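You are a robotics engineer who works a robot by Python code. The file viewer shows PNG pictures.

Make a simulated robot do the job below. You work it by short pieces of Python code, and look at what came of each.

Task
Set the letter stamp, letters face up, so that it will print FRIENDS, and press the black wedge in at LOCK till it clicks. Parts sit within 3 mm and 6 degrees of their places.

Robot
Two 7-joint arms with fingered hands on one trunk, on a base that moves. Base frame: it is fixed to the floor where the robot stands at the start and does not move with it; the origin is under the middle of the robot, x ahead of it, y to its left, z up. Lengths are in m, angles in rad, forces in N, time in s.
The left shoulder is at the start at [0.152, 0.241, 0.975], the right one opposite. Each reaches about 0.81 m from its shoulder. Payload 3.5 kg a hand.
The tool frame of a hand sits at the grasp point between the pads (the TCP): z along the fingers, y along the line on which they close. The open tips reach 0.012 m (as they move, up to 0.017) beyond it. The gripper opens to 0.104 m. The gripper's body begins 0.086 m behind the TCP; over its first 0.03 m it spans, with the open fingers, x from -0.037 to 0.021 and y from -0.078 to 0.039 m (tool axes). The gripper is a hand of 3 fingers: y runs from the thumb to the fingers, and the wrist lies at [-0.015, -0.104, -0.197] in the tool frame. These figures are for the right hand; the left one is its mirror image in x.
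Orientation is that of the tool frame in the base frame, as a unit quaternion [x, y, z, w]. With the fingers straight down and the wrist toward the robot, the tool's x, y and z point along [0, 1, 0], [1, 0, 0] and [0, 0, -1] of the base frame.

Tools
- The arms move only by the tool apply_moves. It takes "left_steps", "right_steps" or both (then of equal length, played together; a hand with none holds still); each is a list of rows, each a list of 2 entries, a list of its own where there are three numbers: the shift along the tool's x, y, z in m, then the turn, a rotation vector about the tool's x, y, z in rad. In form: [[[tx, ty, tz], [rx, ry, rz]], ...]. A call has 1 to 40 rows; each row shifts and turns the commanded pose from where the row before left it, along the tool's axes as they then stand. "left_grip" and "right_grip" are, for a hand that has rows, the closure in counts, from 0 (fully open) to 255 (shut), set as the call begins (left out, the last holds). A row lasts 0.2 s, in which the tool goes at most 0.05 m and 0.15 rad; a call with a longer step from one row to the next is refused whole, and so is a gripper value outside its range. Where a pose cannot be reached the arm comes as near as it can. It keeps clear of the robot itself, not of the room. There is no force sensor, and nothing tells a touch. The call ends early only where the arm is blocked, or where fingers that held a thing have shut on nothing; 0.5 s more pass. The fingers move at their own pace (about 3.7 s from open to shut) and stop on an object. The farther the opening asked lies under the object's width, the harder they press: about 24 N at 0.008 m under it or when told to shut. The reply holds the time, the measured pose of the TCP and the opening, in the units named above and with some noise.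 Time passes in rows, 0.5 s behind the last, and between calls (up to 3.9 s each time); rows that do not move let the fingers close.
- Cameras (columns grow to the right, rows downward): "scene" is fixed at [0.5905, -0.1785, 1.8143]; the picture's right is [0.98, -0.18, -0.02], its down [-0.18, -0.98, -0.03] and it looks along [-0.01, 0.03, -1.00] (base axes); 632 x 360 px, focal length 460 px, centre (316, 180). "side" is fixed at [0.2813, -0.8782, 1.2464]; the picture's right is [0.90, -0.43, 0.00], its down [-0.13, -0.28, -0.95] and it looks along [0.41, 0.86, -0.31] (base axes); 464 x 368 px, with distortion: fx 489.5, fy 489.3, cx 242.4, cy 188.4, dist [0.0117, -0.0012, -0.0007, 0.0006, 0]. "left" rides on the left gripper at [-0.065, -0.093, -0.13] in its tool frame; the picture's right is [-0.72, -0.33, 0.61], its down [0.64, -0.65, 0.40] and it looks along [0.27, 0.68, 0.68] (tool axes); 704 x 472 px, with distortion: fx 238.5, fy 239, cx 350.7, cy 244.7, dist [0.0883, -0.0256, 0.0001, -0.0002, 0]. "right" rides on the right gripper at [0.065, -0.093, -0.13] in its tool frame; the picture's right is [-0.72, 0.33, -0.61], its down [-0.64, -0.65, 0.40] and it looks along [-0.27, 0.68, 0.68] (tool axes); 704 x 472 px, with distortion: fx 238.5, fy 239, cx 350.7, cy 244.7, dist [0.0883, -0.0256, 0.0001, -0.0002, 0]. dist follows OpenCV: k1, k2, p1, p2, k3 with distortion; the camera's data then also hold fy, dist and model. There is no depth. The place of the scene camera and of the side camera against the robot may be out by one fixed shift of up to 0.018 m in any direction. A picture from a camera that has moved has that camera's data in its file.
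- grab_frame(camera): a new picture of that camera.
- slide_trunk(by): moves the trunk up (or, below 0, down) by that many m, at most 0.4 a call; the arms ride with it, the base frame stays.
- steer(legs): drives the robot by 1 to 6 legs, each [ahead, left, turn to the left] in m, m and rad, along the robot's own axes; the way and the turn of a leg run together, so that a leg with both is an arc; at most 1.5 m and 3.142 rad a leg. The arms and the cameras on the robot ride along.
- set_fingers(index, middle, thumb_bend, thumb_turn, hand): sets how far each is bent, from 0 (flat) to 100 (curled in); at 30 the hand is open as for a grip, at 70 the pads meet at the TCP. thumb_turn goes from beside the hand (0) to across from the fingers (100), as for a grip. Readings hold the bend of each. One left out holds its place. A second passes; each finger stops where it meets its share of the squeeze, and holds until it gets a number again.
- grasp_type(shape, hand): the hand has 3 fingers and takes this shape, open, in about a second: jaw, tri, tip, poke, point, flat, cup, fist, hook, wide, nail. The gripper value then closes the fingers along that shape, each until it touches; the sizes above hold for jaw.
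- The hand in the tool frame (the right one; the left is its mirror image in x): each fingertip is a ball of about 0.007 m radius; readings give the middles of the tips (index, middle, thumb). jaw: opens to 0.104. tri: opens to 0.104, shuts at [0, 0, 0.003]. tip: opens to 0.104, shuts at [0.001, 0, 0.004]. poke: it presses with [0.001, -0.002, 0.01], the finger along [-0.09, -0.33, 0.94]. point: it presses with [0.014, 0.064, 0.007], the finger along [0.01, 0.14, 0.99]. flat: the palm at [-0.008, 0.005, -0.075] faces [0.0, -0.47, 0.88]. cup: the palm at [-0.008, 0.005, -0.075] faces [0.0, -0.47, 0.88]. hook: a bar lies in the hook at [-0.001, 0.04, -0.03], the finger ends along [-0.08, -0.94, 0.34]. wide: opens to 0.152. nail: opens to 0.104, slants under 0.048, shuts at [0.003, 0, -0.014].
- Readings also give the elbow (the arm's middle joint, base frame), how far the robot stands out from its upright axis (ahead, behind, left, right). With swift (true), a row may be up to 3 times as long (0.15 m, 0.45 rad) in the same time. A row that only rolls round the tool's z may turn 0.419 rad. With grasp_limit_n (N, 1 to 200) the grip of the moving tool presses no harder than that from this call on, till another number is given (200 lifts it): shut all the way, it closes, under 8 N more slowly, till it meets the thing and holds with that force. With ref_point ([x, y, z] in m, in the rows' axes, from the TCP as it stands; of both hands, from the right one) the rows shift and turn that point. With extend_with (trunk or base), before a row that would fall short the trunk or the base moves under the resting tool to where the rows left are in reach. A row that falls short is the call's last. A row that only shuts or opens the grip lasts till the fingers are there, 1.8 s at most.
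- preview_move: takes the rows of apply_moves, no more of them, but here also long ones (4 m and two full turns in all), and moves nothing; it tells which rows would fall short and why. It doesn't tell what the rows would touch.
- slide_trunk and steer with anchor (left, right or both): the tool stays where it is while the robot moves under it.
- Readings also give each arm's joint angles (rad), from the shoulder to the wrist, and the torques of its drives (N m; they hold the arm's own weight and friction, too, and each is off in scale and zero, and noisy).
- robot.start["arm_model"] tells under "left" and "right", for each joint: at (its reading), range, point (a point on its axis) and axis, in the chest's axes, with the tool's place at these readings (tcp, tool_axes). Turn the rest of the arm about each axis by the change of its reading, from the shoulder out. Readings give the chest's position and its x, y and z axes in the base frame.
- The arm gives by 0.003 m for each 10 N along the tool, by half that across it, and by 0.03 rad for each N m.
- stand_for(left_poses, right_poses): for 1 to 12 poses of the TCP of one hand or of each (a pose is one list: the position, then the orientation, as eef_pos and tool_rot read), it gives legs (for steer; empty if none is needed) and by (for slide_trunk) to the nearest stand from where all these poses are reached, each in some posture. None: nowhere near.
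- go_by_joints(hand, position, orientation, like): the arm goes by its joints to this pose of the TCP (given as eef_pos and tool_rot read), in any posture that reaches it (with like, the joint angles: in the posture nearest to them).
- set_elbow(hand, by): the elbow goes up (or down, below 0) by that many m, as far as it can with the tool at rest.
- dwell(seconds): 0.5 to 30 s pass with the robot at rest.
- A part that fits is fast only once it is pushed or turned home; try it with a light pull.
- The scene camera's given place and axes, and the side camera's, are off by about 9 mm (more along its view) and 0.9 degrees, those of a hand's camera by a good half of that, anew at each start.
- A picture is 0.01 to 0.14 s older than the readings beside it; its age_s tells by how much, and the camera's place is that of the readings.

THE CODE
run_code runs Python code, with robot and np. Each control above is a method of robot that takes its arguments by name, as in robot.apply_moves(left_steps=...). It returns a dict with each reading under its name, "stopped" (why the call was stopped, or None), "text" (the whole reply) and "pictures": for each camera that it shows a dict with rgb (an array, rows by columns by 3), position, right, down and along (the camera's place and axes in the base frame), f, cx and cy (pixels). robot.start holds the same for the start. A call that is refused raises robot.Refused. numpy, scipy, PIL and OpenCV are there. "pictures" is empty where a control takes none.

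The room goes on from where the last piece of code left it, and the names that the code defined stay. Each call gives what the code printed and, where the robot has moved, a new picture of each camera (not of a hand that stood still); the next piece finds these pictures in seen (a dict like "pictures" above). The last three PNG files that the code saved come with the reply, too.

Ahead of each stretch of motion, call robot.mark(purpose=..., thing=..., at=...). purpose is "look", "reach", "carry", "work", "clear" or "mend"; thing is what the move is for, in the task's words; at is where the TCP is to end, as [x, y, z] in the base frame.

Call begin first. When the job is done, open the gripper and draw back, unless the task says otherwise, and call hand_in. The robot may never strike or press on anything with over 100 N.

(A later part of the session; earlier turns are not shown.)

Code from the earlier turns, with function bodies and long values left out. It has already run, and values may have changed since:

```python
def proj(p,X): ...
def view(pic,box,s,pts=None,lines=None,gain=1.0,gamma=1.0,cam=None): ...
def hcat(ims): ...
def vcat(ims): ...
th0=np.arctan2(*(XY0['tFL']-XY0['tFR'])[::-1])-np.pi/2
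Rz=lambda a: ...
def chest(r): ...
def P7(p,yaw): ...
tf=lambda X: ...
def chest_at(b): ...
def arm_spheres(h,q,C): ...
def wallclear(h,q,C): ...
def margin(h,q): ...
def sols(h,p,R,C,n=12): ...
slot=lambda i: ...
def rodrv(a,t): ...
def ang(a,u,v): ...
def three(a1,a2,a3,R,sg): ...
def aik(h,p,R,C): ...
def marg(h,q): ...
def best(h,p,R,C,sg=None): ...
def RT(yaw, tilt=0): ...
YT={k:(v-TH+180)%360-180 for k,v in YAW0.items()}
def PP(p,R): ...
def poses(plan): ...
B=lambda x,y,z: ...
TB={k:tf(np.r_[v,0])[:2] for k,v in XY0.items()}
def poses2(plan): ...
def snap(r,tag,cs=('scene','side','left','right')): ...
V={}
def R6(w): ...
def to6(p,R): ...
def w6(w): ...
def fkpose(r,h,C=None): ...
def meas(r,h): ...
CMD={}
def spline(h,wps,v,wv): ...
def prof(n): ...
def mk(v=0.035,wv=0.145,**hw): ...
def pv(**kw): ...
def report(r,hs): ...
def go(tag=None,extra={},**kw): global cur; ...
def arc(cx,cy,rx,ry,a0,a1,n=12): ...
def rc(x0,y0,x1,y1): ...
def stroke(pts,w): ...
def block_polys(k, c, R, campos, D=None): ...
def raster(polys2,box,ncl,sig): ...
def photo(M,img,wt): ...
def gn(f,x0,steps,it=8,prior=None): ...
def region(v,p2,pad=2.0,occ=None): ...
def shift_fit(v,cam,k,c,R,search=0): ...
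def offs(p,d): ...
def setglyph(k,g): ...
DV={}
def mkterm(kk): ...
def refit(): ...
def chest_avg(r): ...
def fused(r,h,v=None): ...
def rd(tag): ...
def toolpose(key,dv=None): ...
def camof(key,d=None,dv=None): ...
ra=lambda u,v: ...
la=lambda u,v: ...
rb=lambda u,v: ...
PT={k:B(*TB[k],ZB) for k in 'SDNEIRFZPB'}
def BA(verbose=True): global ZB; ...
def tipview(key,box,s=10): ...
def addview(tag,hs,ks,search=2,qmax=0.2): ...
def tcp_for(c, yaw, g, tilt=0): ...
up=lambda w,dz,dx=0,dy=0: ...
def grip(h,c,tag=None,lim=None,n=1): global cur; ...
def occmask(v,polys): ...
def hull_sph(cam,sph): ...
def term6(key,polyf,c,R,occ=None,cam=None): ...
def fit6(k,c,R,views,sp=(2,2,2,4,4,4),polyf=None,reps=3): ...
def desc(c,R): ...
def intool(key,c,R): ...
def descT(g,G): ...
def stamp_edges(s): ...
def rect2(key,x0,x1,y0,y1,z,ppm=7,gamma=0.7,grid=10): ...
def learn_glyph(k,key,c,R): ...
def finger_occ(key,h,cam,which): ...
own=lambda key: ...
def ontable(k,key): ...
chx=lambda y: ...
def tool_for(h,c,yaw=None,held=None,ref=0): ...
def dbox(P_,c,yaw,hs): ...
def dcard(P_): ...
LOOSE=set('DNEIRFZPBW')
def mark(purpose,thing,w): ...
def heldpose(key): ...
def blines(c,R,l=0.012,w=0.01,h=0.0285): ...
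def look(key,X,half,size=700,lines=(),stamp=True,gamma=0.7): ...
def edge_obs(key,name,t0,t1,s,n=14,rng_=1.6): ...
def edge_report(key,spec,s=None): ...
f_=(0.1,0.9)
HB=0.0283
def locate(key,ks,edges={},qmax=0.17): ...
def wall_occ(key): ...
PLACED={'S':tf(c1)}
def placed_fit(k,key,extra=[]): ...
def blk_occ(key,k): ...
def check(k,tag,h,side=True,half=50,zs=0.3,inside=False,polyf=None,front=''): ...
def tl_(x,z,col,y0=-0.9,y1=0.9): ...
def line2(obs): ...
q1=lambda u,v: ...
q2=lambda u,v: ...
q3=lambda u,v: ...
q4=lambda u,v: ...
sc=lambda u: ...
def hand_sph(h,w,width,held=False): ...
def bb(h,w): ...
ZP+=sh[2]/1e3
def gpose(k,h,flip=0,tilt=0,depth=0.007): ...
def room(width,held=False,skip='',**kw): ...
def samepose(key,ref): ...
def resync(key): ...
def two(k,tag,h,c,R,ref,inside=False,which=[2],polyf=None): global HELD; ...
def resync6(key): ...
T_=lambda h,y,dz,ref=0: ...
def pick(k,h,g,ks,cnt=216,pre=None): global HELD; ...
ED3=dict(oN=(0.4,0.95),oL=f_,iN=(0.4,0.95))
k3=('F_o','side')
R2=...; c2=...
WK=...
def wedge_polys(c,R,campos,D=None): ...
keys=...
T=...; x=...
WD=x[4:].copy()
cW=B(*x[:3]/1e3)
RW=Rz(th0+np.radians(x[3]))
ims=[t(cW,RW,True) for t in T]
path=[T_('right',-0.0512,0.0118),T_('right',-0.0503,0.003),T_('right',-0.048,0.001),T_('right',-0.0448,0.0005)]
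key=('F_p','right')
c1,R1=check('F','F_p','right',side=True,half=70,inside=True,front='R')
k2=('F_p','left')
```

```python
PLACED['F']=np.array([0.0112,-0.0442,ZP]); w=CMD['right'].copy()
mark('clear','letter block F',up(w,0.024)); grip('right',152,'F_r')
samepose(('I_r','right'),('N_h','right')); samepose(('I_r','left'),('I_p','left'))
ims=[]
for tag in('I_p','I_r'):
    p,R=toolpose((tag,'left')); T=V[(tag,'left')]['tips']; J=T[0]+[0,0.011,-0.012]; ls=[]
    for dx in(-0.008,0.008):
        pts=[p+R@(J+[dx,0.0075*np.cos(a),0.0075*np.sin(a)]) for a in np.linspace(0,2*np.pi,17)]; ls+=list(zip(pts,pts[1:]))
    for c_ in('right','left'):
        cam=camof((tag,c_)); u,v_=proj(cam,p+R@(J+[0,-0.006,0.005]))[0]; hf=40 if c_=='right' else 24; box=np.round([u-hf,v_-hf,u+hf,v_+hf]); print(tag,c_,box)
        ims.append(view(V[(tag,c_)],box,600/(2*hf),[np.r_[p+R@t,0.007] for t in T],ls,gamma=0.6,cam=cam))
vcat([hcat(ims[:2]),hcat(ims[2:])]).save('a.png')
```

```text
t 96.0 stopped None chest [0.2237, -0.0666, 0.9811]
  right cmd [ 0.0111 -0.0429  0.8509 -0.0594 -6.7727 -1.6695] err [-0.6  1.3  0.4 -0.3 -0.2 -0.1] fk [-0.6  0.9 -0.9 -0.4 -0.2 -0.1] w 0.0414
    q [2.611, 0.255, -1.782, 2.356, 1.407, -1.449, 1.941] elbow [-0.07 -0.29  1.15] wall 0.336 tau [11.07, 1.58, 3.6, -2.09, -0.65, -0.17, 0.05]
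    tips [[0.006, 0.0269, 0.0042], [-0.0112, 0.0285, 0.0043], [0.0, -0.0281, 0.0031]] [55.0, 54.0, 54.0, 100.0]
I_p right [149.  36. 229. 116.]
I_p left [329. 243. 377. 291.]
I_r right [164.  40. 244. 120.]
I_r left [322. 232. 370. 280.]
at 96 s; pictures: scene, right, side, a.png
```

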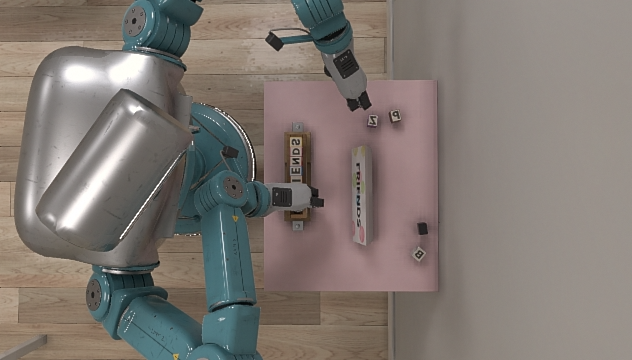

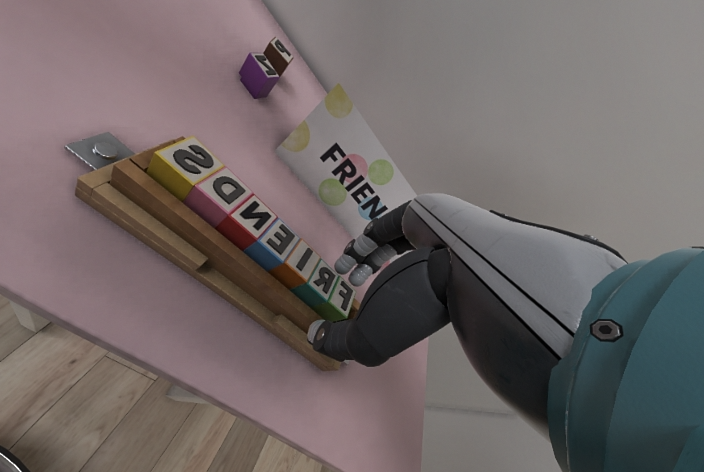

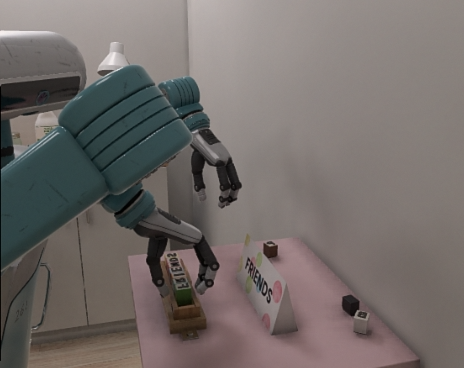

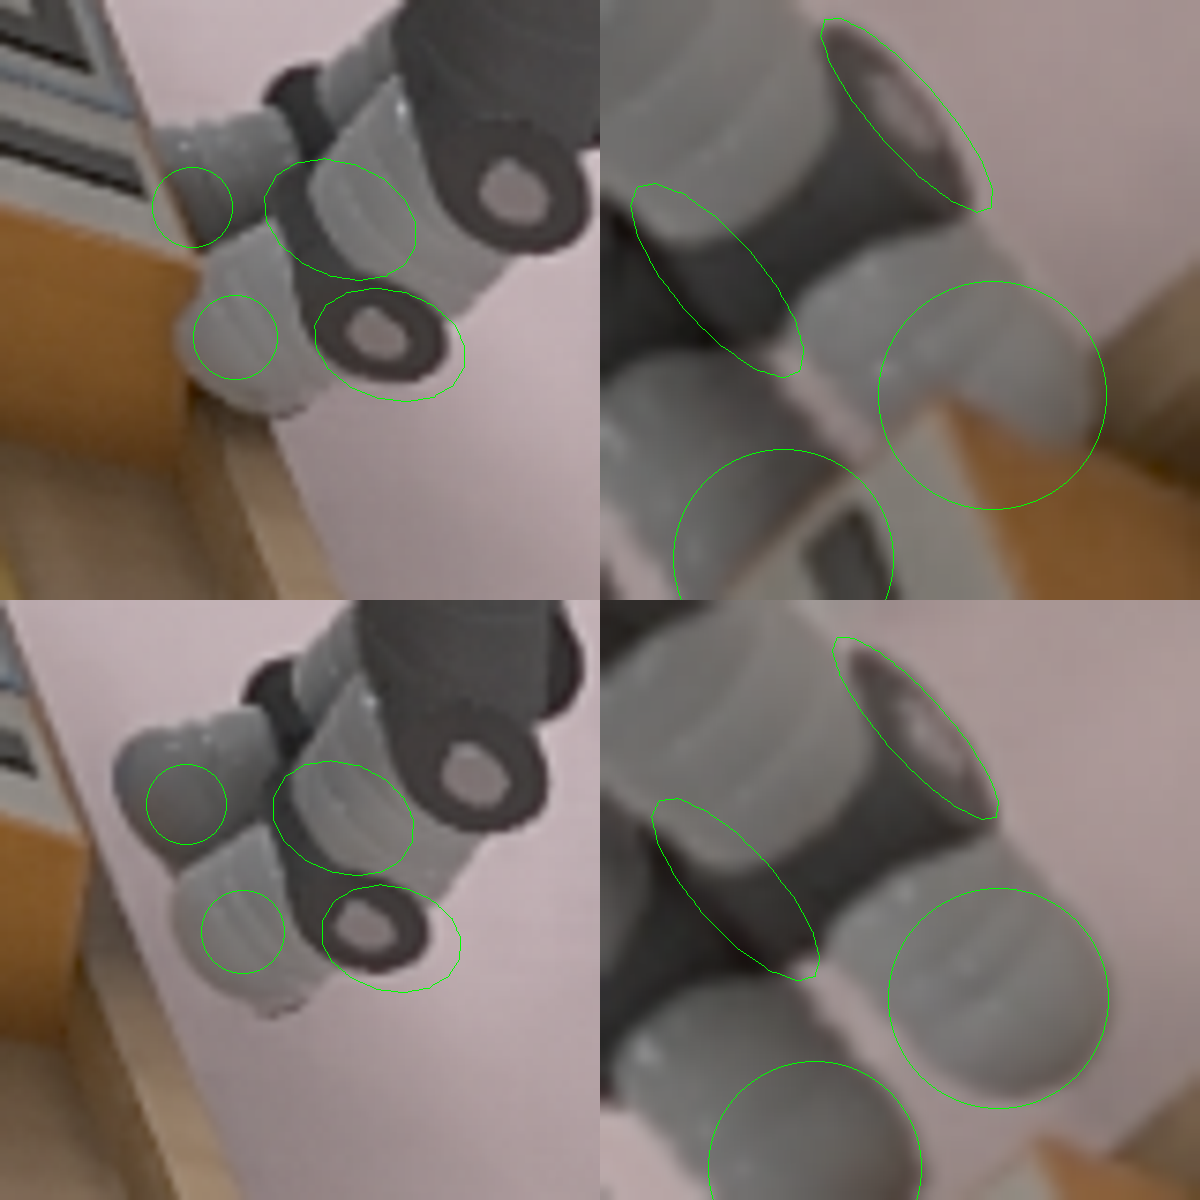

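```python
def wpose(gy=0.0235,out=0.0213,depth=0.0043,gx=0.0025):
    w=w6([0,0,0,YT['W'],7,-7]); w[:3]=tf(cW+RW@[out,0,-depth]-R6(w)@[gx,gy,0.004]); return w
gW=wpose(); print(gW)
resync(('R_h','left'))
rest_r=w6([0.085,-0.265,0.90,35])
pR=[up(w,0.024,0.001),[0.035,-0.13,0.895,12,-4,-1],rest_r]
pL=[[0.19,0.08,0.925,-66,3,-2],[0.255,-0.06,0.90,-79,6.5,-6],up(gW,0.045,-0.004,0.003),up(gW,0.027,-0.001)]
room(0.033,left=pL,right=pR,skip='W')
gP=w6([0.011,-0.067,0.85,0,7,-7])
a=hand_sph('right',rest_r,0.042); b=hand_sph('left',gP,0.03); print((np.linalg.norm(a[:,None,:3]-b[None,:,:3],axis=2)-a[:,None,3]-b[None,:,3]).min())
r=pv(left=pL,right=pR)
r=pv(left=pL+[gW,up(gW,0.06,-0.01),[0.22,-0.098,0.925,-66,7,-7],[0.135,-0.085,0.93,-38,7,-7],up(gP,0.05,0.04),up(gP,0.015),gP],right=pR)
```

```text
[  0.2751  -0.1037   0.8214 -81.8806   7.      -7.    ]
resync [-1.  -0.6 -0.7]
left 13 rows, room mm {'card': 37, 'wall': 14, 'B': 15, 'other': 149}
right 13 rows, room mm {'stamp': 5, 'e': 36, 'i': 18, 'r': 4, 'f': 3, 'other': 151}
0.1055516170153176
13 rows: every row is in reach
left fingertips at the last pose, as now bent (base frame): [[0.745, -0.329, 0.848], [0.762, -0.329, 0.85], [0.754, -0.274, 0.843]]
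right fingertips at the last pose, as now bent (base frame): [[0.557, -0.408, 0.897], [0.565, -0.423, 0.897], [0.51, -0.436, 0.898]]
30 rows: every row is in reach
left fingertips at the last pose, as now bent (base frame): [[0.526, -0.229, 0.849], [0.528, -0.212, 0.851], [0.473, -0.213, 0.844]]
right fingertips at the last pose, as now bent (base frame): [[0.557, -0.408, 0.896], [0.565, -0.423, 0.896], [0.51, -0.436, 0.897]]
at 96 s; pictures: scene, side
```

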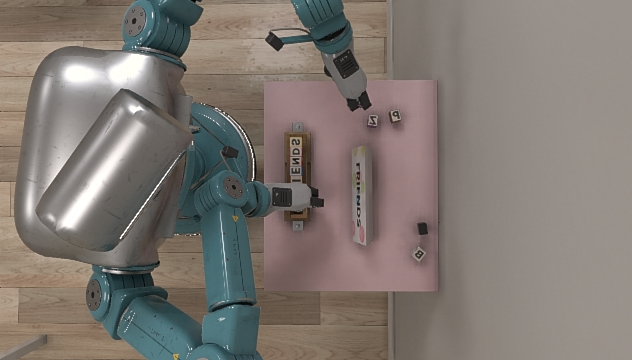

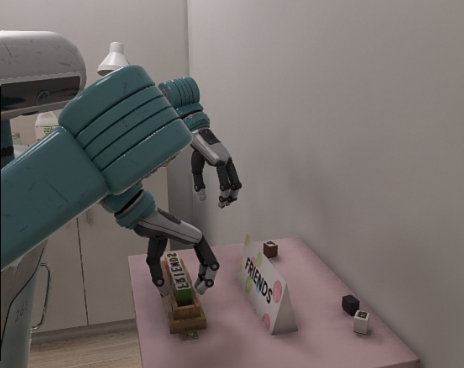

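```python
mark('reach','black wedge',gW); go('W_h',dict(left_grip=173),left=pL,right=pR)
key=('W_h','left'); print(tf(camof(key)['position']))
c,R,sd,im=fit6('W',cW,RW,[own(key)],(2,2,0.01,0.01,0.01,3),wedge_polys); print(desc(c,R),descT(*intool(key,c,R)))
k2=('W_h','right'); ED4=dict(oF=(0.02,0.1),oR=f_,iR=f_,oN=(0.05,0.8)); locate(k2,'B',ED4); edge_report(k2,ED4)
wl=lambda c,R:blines(c,R,0.012,0.0088,0.025)
hcat([look(key,c,50,650,wl(c,R),False),look(k2,cW,40,650,wl(cW,RW),False),im]).save('a.png')
look(k2,B(0.011,-0.03,0.84),100,900).save('b.png')
```

```text
t 99.0 stopped None chest [0.2231, -0.0664, 0.982]
  left cmd [  0.2741  -0.1037   0.8484 -81.8806   7.      -7.    ] err [ 0.3 -1.5  0.1  0.2  0.1 -0.1] fk [ 0.1 -0.2 -0.1  0.5  0.1 -0. ] w 0.0343
    q [2.025, 0.094, -1.491, 0.902, 1.874, -0.962, -0.607] elbow [0.06 0.23 1.  ] wall 0.019 tau [16.58, 0.76, 3.27, 0.3, 0.21, 0.73, -0.07]
    tips [[-0.006, 0.0238, 0.0042], [0.0115, 0.024, 0.0043], [-0.0002, -0.0242, 0.0017]] [57.0, 58.0, 56.0, 100.0]
  right cmd [ 0.085 -0.265  0.9   35.     0.    -0.   ] err [-0.8  2.2  0.2 -0.2 -0.4 -0.2] fk [-1.2  1.5  0.1 -0.4 -0.3 -0.2] w 0.0412
    q [2.492, 1.201, -1.78, 2.042, 1.799, -1.103, 0.122] elbow [-0.22 -0.5   1.04] wall 0.244 tau [9.63, -3.87, 4.68, -1.39, -0.06, 0.56, 0.1]
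    tips [[0.006, 0.0269, 0.0042], [-0.0112, 0.0285, 0.0043], [0.0, -0.0281, 0.0031]] [55.0, 54.0, 54.0, 100.0]
[ 0.1813 -0.0108  0.9611]
[ 278.2 -104.7  824.9  -81.5    0.    -0. ] [ 0.6 -1.8 24.1 -0.   7.  -7.1]
right B [ 0.1  -0.29] 0.17 | 
dv [-0.  -0.5 -0.2] [-0.2  0.   0.2]
('W_h', 'right') {'oF': (-0.07, 0.06, 9), 'oR': (0.05, 0.18, 14), 'iR': (-0.19, 0.17, 14), 'oN': (0.14, 0.19, 4)}
at 99 s; pictures: scene, right, left, side, a.png, b.png
```

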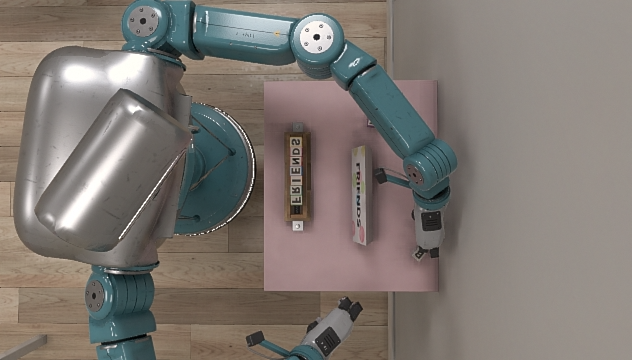

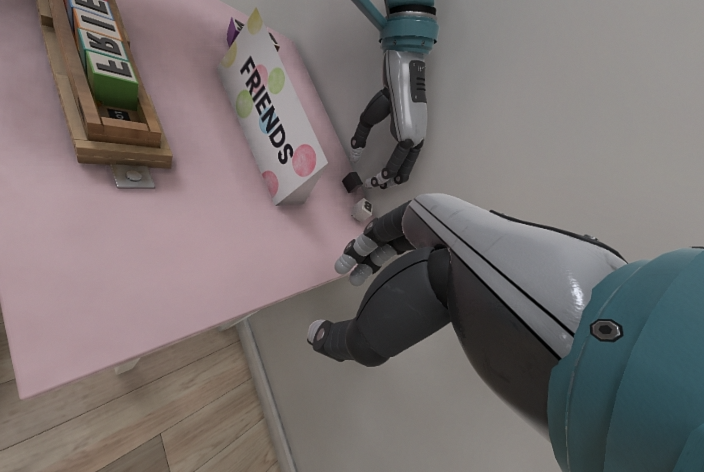

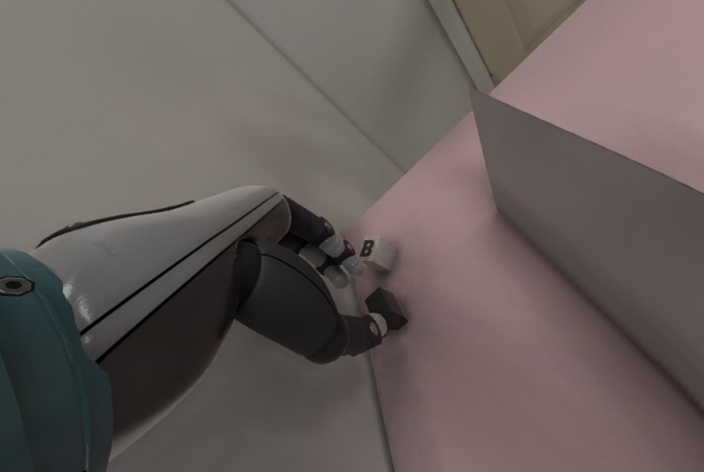

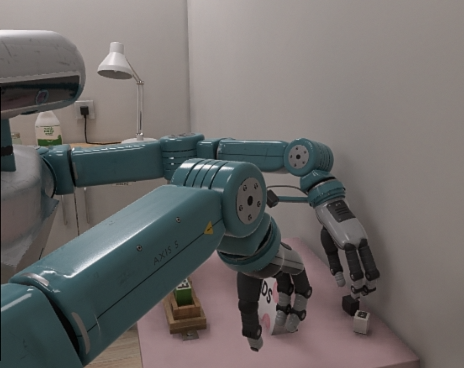

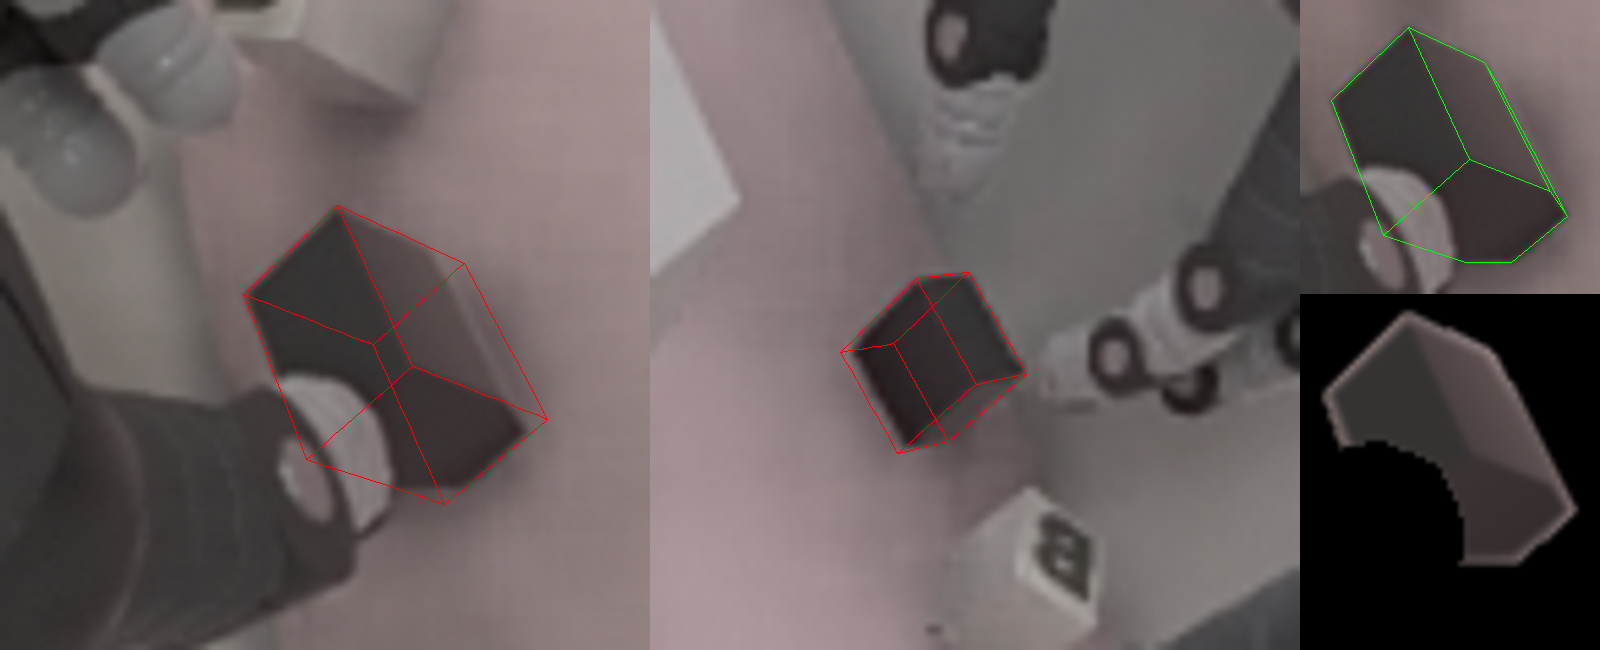

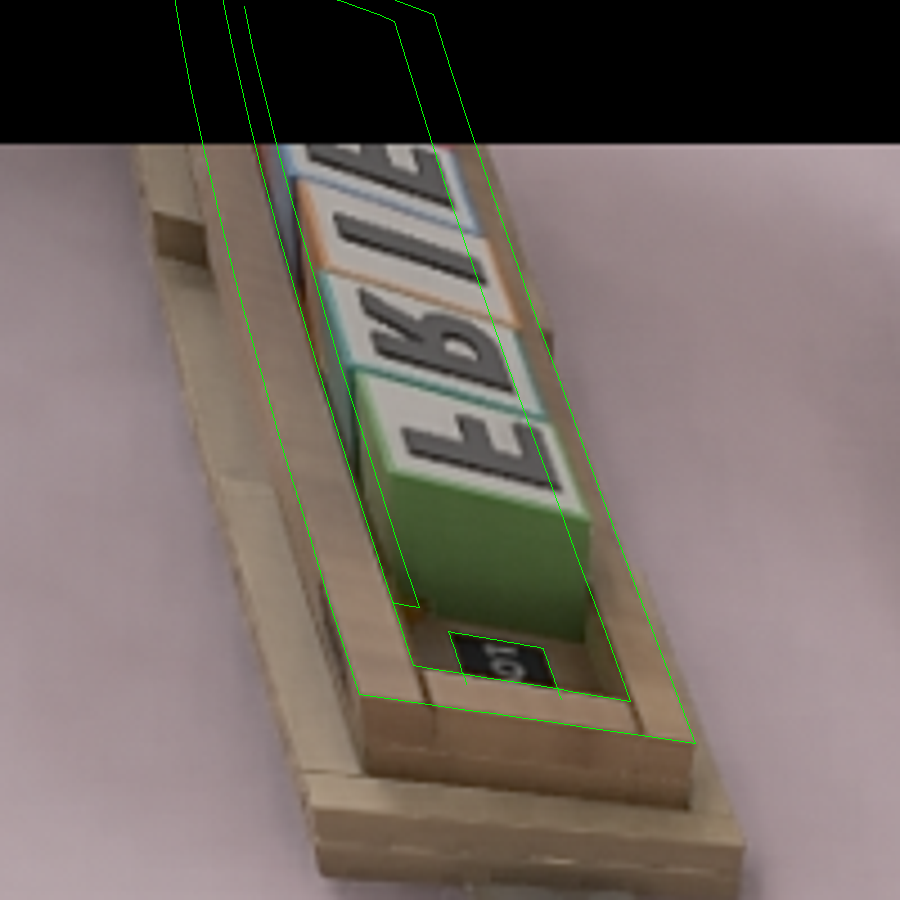

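```python
cB,RB,sd,imB=fit6('B',PT['B'],Rz(th0+np.radians(YT['B'])),[(key,finger_occ(key,'left',camof(key),[0]))],(2,2,0.01,0.01,0.01,3)); print('B',desc(cB,RB),tf(PT['B']))
DV[key]=np.r_[0.6*(cW-c)+0.4*(PT['B']-cB),0,0,0]; print(DV[key][:3]@Rz(th0))
resync(key); gW=wpose(0.0238,0.0215)
go('W_d',v=0.01,left=[gW])
kd=('W_d','left'); c,R,sd,im=fit6('W',cW,RW,[own(kd)],(2,2,0.01,0.01,0.01,3),wedge_polys); print(desc(c,R),descT(*intool(kd,c,R)))
p,Rt=toolpose(kd); print('tips in wedge frame',[(R.T@(p+Rt@t-c)*1e3).round(1) for t in V[kd]['tips']])
k2=('W_d','right'); samepose(k2,('W_h','right'))
hcat([look(kd,c,50,650,wl(c,R),False),look(k2,cW,40,650,wl(cW,RW)+blines(PT['B'],RB),False),im]).save('a.png')
```

```text
B [ 269.2 -157.4  828.1   51.8   -0.    -0. ] [ 0.2688 -0.1585  0.8281]
[-0.0003 -0.0011 -0.    ]
resync [ 0.  -1.4  0.4]
t 100.5 stopped None chest [0.2234, -0.0665, 0.9819]
  left cmd [  0.2751  -0.1036   0.8214 -81.8806   7.      -7.    ] err [ 0.8  1.2  1.1  0.3  0.1 -0. ] fk [ 0.5  2.3 -0.6  0.4  0.1  0. ] w 0.0343
    q [1.974, 0.108, -1.496, 0.923, 1.847, -0.925, -0.618] elbow [0.07 0.23 0.99] wall 0.017 tau [16.86, 0.16, 3.57, 0.79, 0.25, 0.72, 0.0]
    tips [[-0.006, 0.0238, 0.0042], [0.0115, 0.024, 0.0043], [-0.0002, -0.0242, 0.0017]] [57.0, 58.0, 56.0, 100.0]
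[ 278.3 -105.1  824.9  -81.5    0.     0. ] [ 1.9  4.2 -2.7 -0.   7.  -7.1]
tips in wedge frame [array([20.3, -7.3, -5.4]), array([20.5, 10.1, -3.3]), array([-27.7,  -1.1,  -8. ])]
at 101 s; pictures: scene, left, side, a.png
```

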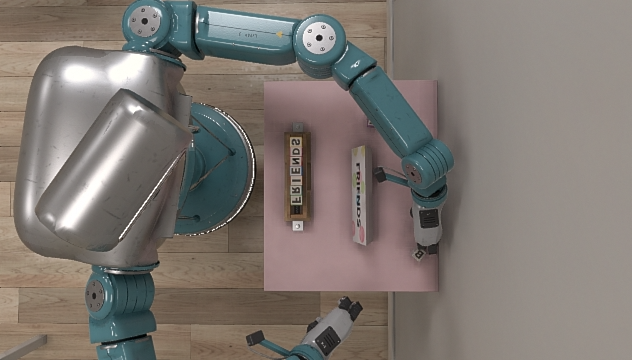

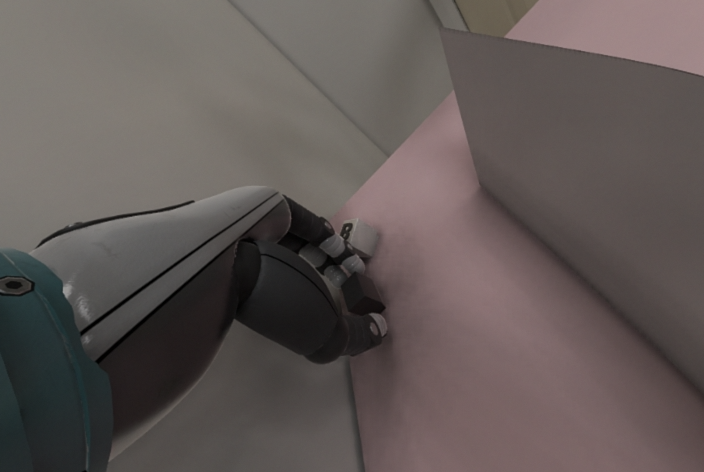

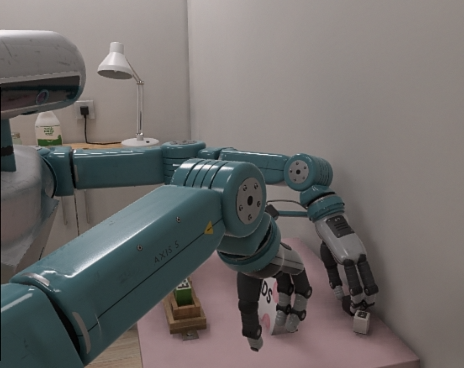

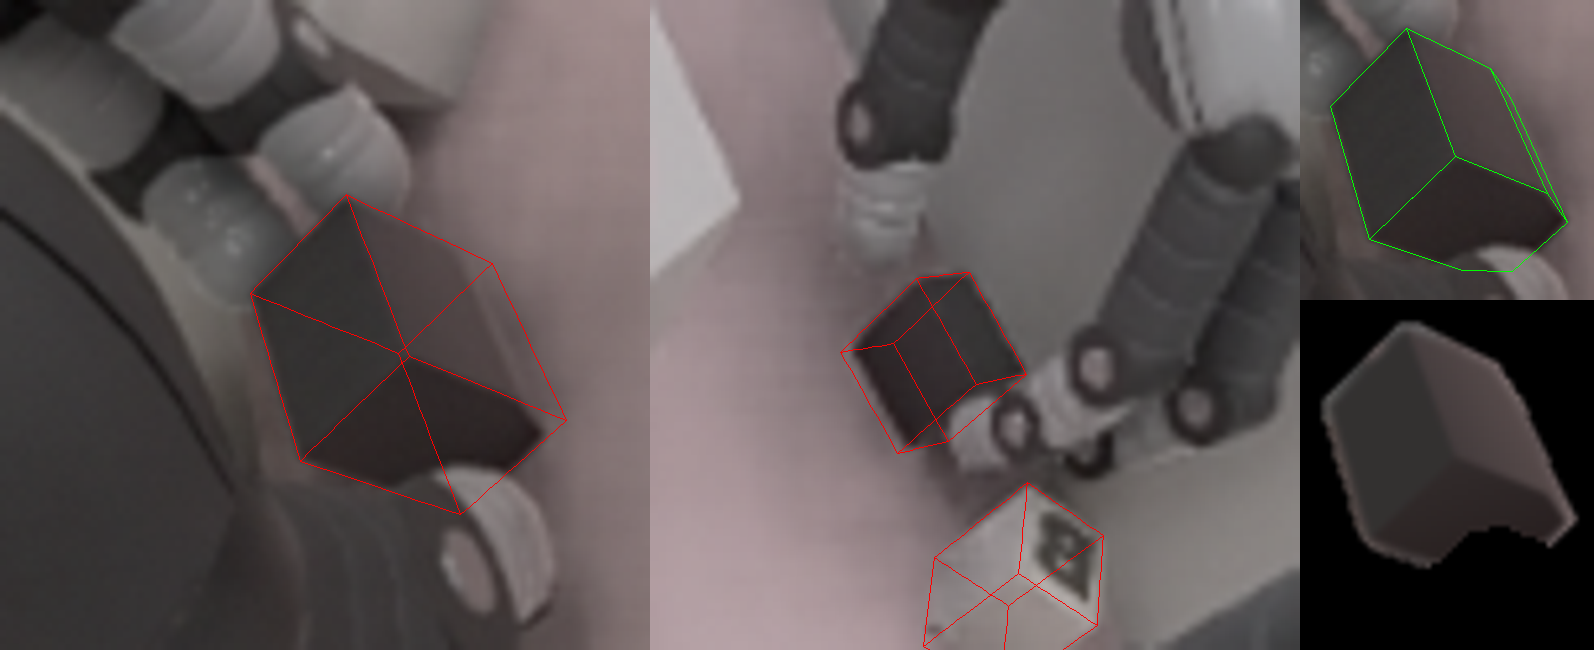

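```python
d=Rz(th0).T@RW@[0.0025,-0.001,0]
go('W_g',dict(left_grip=216,grasp_limit_n=10),v=0.002,left=[up(gW,0,d[0],d[1])])
kg=('W_g','left'); c1,R1,sd,im=fit6('W',c,R,[own(kg)],(2,2,0.15,1,1,3),wedge_polys); HELD=intool(kg,c1,R1); print(desc(c1,R1),descT(*HELD))
p,Rt=toolpose(kg); print('tips in wedge frame',[(R1.T@(p+Rt@t-c1)*1e3).round(1) for t in V[kg]['tips']])
k2=('W_g','right'); samepose(k2,('W_h','right'))
hcat([look(kg,c,50,650,wl(c1,R1),False),look(k2,cW,40,650,wl(cW,RW)+blines(PT['B'],RB),False),im]).save('a.png')
```

```text
t 102.0 stopped None chest [0.2234, -0.0665, 0.9819]
  left cmd [  0.2745  -0.1062   0.8214 -81.8806   7.      -7.    ] err [ 2.4  3.2 -1.   0.3  0.1 -0. ] fk [ 1.1  2.3 -0.3  0.4  0.1  0. ] w 0.02
    q [1.974, 0.098, -1.494, 0.911, 1.847, -0.927, -0.62] elbow [0.06 0.23 0.99] wall 0.017 tau [16.9, -0.26, 3.67, 0.3, 0.28, 0.63, -0.01]
    tips [[-0.0056, 0.0154, 0.0034], [0.0108, 0.0169, 0.0043], [-0.0001, -0.0176, 0.0023]] [63.0, 62.0, 62.0, 100.0]
[ 279.1 -103.8  825.   -85.5    0.6    1.7] [ 2.9  1.  -3.5 -4.1  7.1 -5.9]
tips in wedge frame [array([15.7, -6.9, -5.8]), array([16.1,  9.6, -4.9]), array([-17.5,  -3.4,  -8.5])]
at 102 s; pictures: scene, left, side, a.png
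```

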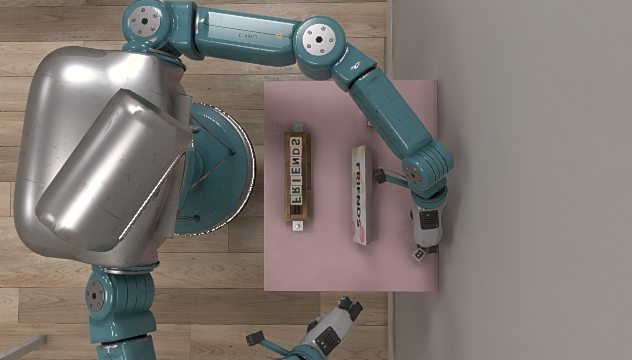

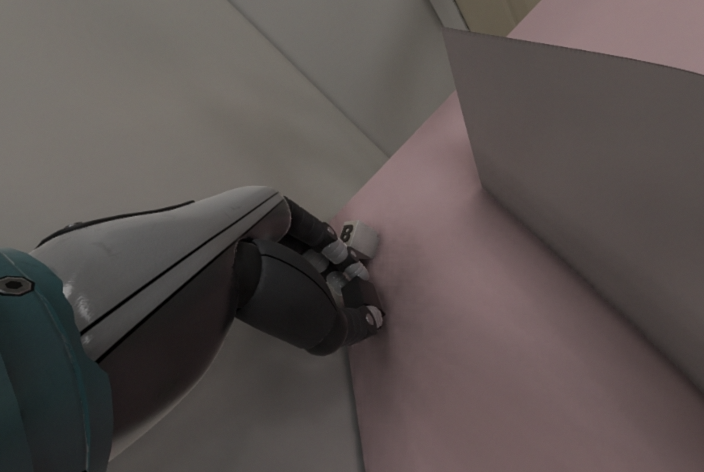

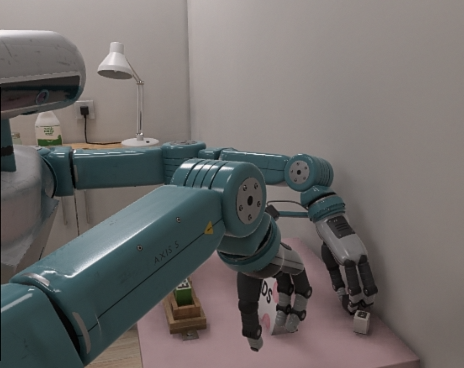

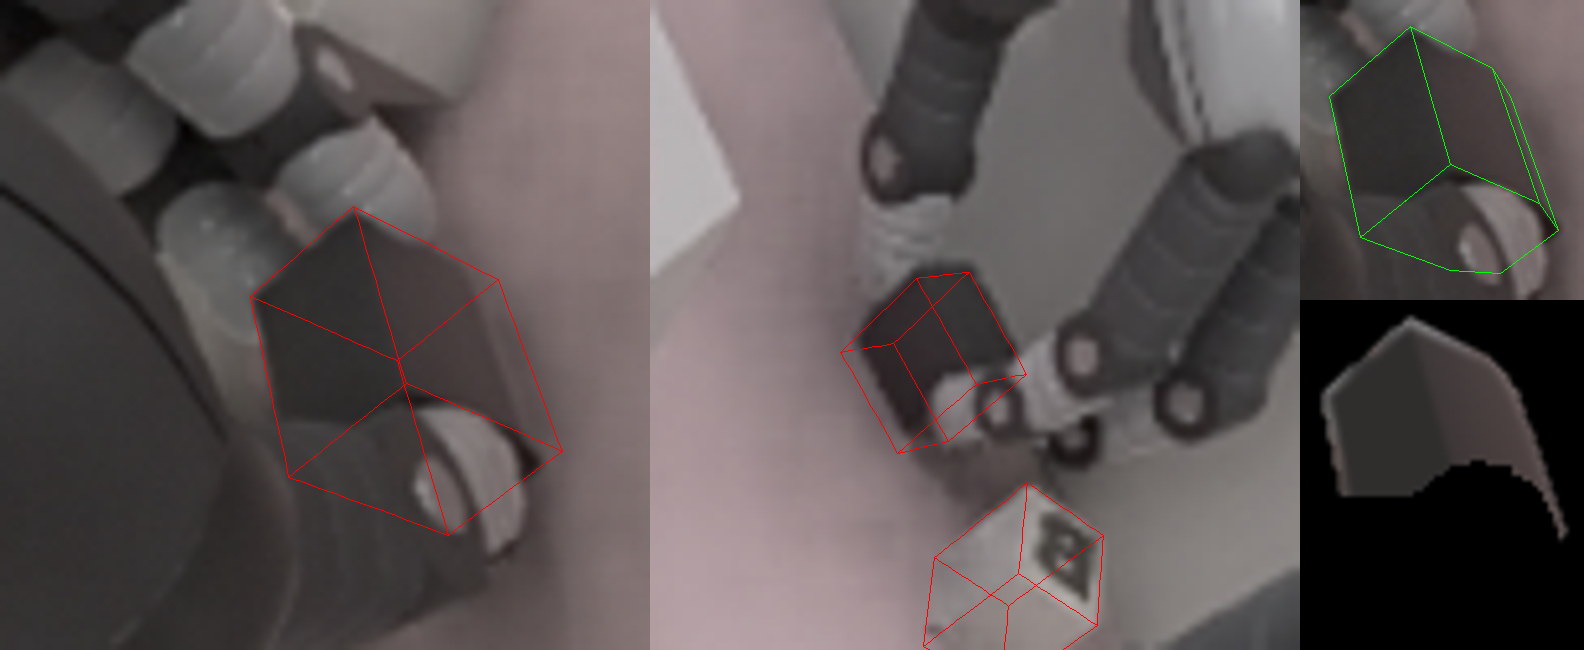

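```python
LOOSE.discard('W'); resync(kg); g0=CMD['left'].copy()
w=T_('left',-0.0685,0.0135); print(w)
path=[up(g0,0.055,-0.01,0.002),[0.225,-0.098,0.92,-66,7,-7],[0.14,-0.086,0.93,-38,7,-7],[0.05,-0.074,0.90,-5,*w[4:]],up(w,0.012,0.003,-0.002),w]
room(0.022,True,left=path); r=pv(left=path+[up(w,-0.02,0,0.003)]); assert 'every row is in reach' in r['text']
mark('carry','black wedge',up(w,-0.0165,0,0.0035))
go('W_o',left=path)
key=('W_o','left'); print(tf(camof(key)['position']))
ED5=dict(oR=f_,oN=(0.75,0.95),oF=(0.005,0.05)); locate(key,'',ED5); edge_report(key,ED5)
HB=0.025; _bl=blines; blines=lambda c,R,l=0.012,w=0.0088,h=0.025:_bl(c,R,l,w,h)
c1,R1=check('W','W_o','left',side=True,half=60,polyf=wedge_polys)
c2,R2=two('W','W_o','left',c1,R1,('W_h','right'),which=[0],polyf=wedge_polys)
```

```text
resync [ 2.1  2.6 -0.4]
[ 0.0109 -0.0711  0.8638  4.301   5.369  -7.5251]
left 18 rows, room mm {'card': 15, 'wall': 12, 'stamp': 0, 'B': 4, 'i': 36, 'r': 17, 'f': 1, 'other': 78}
18 rows: every row is in reach
left fingertips at the last pose, as now bent (base frame): [[0.512, -0.227, 0.842], [0.515, -0.21, 0.844], [0.48, -0.217, 0.839]]
t 106.0 stopped None chest [0.2236, -0.0665, 0.9814]
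  left cmd [ 0.0109 -0.0711  0.8638  4.301   5.369  -7.5251] err [-1.  -1.3 -0.2  0.2  0.2  0. ] fk [-0.9 -1.1 -1.   0.3  0.2 -0. ] w 0.018
    q [2.541, -0.178, -1.677, 1.925, 1.503, -1.742, 2.208] elbow [-0.01  0.15  1.13] wall 0.273 tau [9.81, 3.67, 3.35, -2.42, -0.37, -0.43, -0.07]
    tips [[-0.0061, 0.0148, 0.0056], [0.0108, 0.0169, 0.0043], [-0.0001, -0.0176, 0.0023]] [63.0, 62.0, 62.0, 100.0]
[-0.0902 -0.1558  0.977 ]

dv [-0.2 -0.2 -0.4] [ 0.1  0.  -0.2]
('W_o', 'left') {'oR': (0.0, 0.21, 14), 'oN': (-0.1, 0.07, 8), 'oF': (0.11, 0.04, 14)}
as held [ 10.6 -70.1 866.9   0.5   0.    0.2] seen [  9.9 -70.7 867.1   2.4   1.4  -1.3] foot [  9.3 -71.3 842.1] chx 11.2 in hand [ 2.3  0.3 -3.8 -2.3  8.7 -7.1]
two views [  9.4 -70.6 866.8   0.5  -1.9  -0.9] foot [ 10.3 -71.  841.8]
at 106 s; pictures: scene, left, side, a.png, b.png
```

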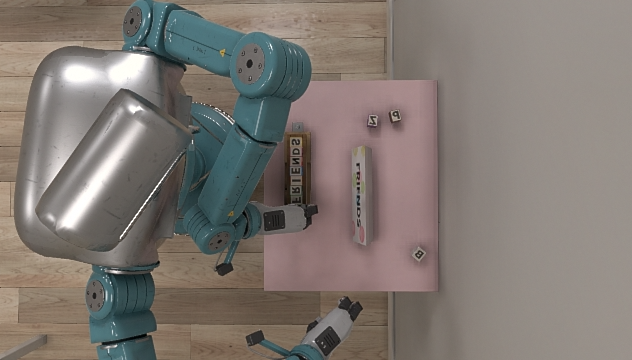

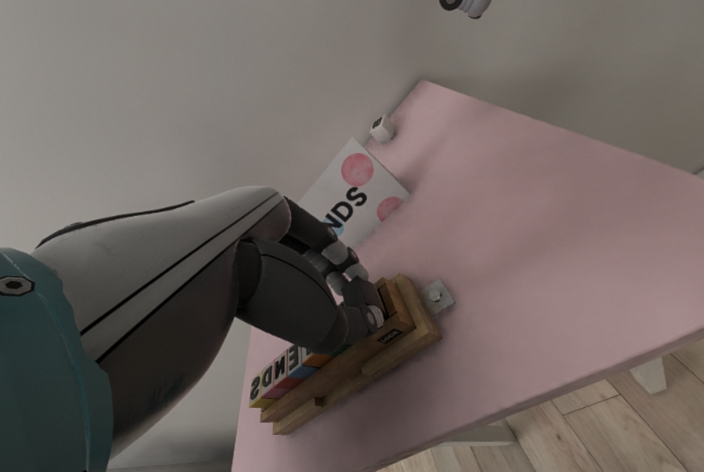

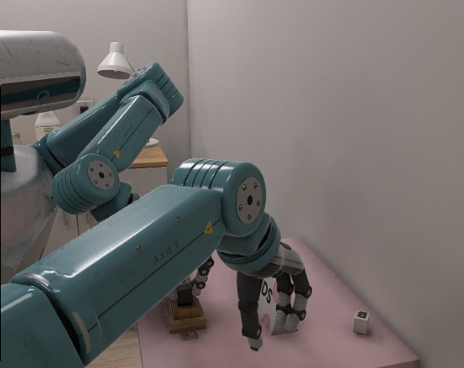

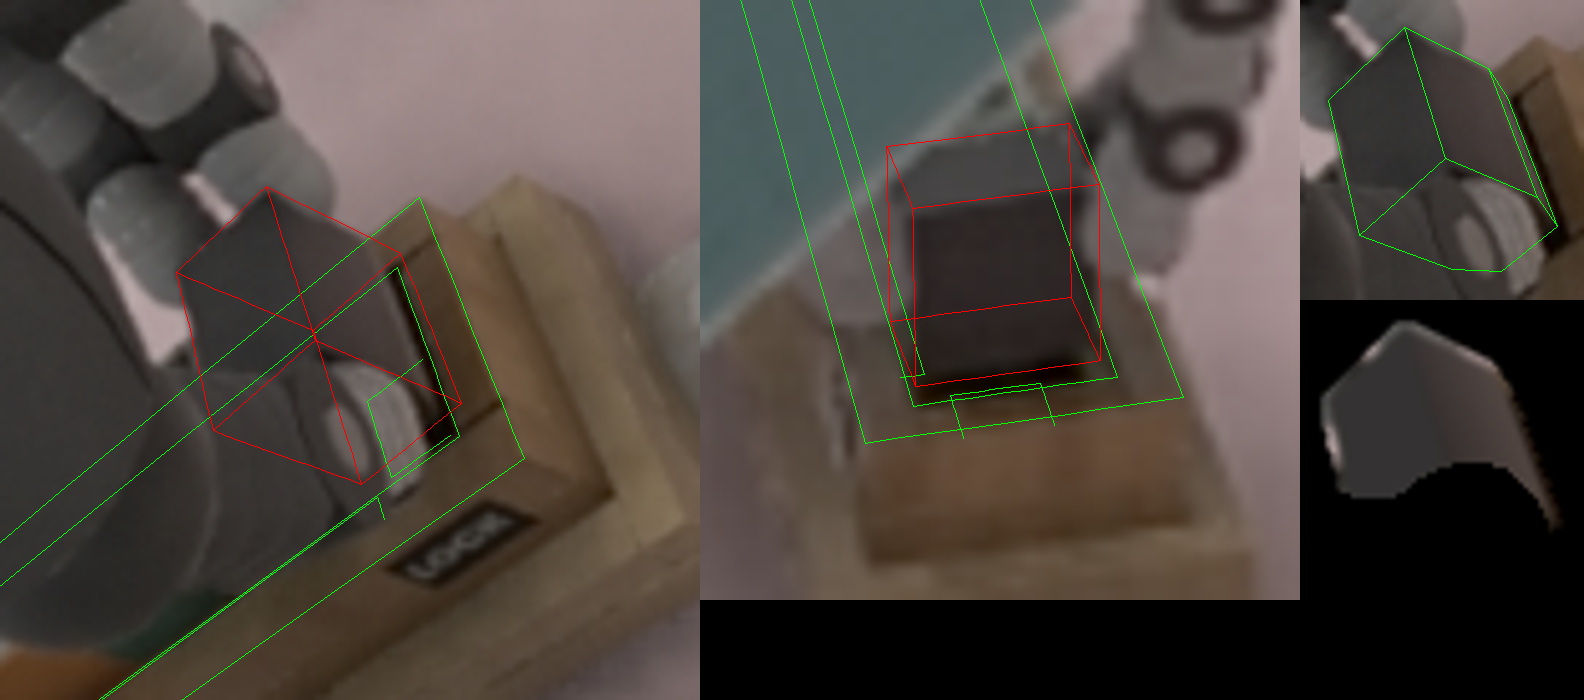

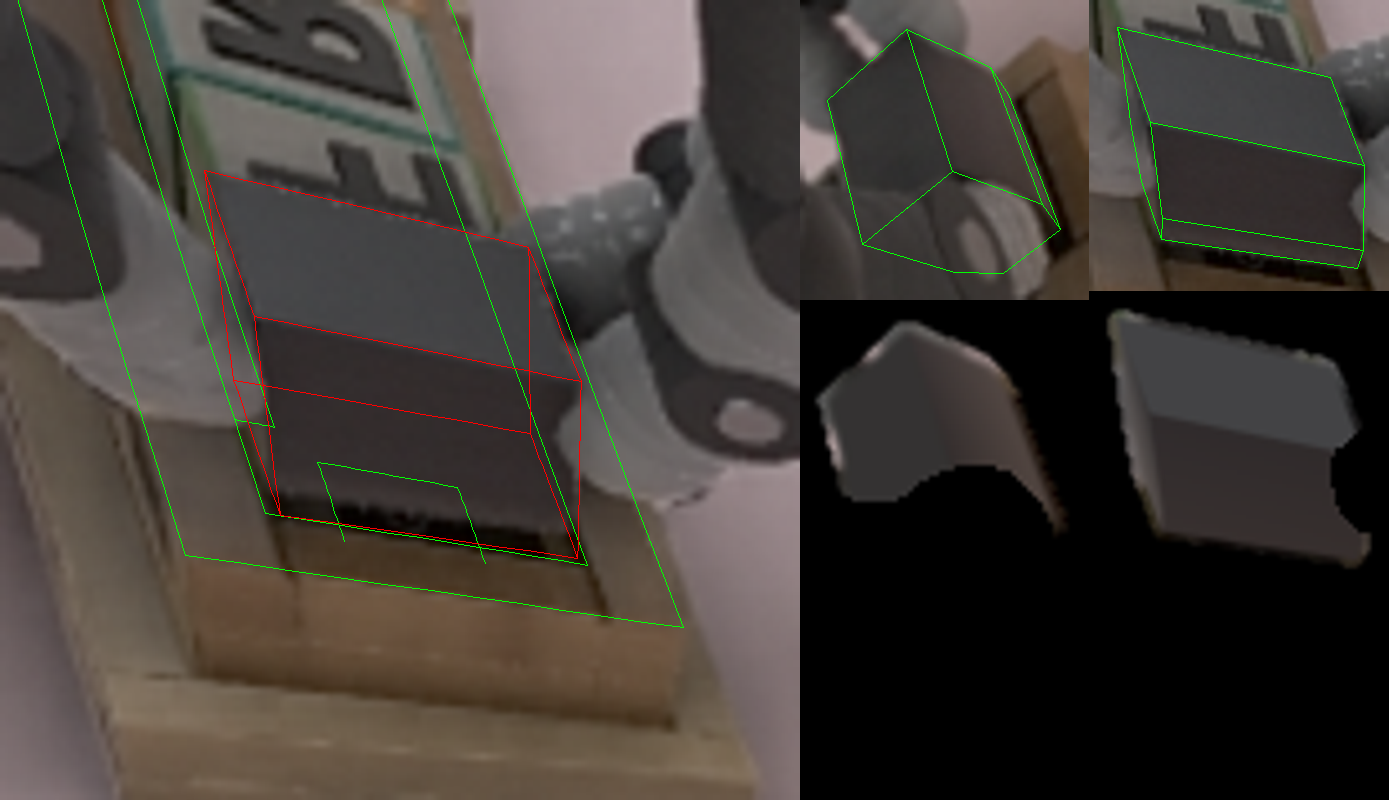

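```python
resync6(key); p,Rt=toolpose(key); print('tips in wedge frame',[(R2.T@(p+Rt@t-c2)*1e3).round(1) for t in V[key]['tips']])
path=[T_('left',-0.0662,0.0095),T_('left',-0.0652,0.005),T_('left',-0.065,0.0003)]
go('W_p',v=0.005,left=path)
key=('W_p','left'); locate(key,'',ED5)
c1,R1=check('W','W_p','left',side=True,half=60,polyf=wedge_polys,inside=True)
c2,R2=two('W','W_p','left',c1,R1,('W_h','right'),True,which=[0],polyf=wedge_polys)
```

```text
resync [-0.6 -1.5 -0.8  0.2  0.2 -0. ]
tips in wedge frame [array([16.4, -6.5, -8.7]), array([17.2, 10.2, -5.2]), array([-16.5,  -2.8,  -7.9])]
t 107.4 stopped None chest [0.2235, -0.0665, 0.9818]
  left cmd [ 0.012  -0.067   0.8506  4.077   6.5995 -5.6433] err [ 1.1  0.4  0.3  0.2 -0.2 -0.1] fk [-0.5 -0.2  0.6  0.1 -0.2 -0.2] w 0.0199
    q [2.457, -0.159, -1.663, 1.934, 1.461, -1.785, 2.19] elbow [0.01 0.16 1.11] wall 0.259 tau [9.69, 3.11, 3.13, -1.33, -0.49, -0.3, 0.01]
    tips [[-0.006, 0.0155, 0.0042], [0.0108, 0.0169, 0.0043], [-0.0001, -0.0176, 0.0023]] [64.0, 62.0, 62.0, 100.0]

dv [ 0.  -0.   0.1] [-0.  -0.   0.1]
as held [ 11.7 -65.1 855.3   0.3  -0.2  -0.2] seen [ 12.2 -64.8 855.5   0.8   0.8  -1.8] foot [ 11.9 -65.6 830.5] chx 11.2 in hand [ 2.7  0.3 -3.8 -3.5  6.2 -8.6]
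two views [ 11.1 -65.6 856.8  -0.6  -0.1  -0.4] foot [ 11.2 -65.8 831.8]
at 107 s; pictures: scene, left, side, a.png, b.png
```

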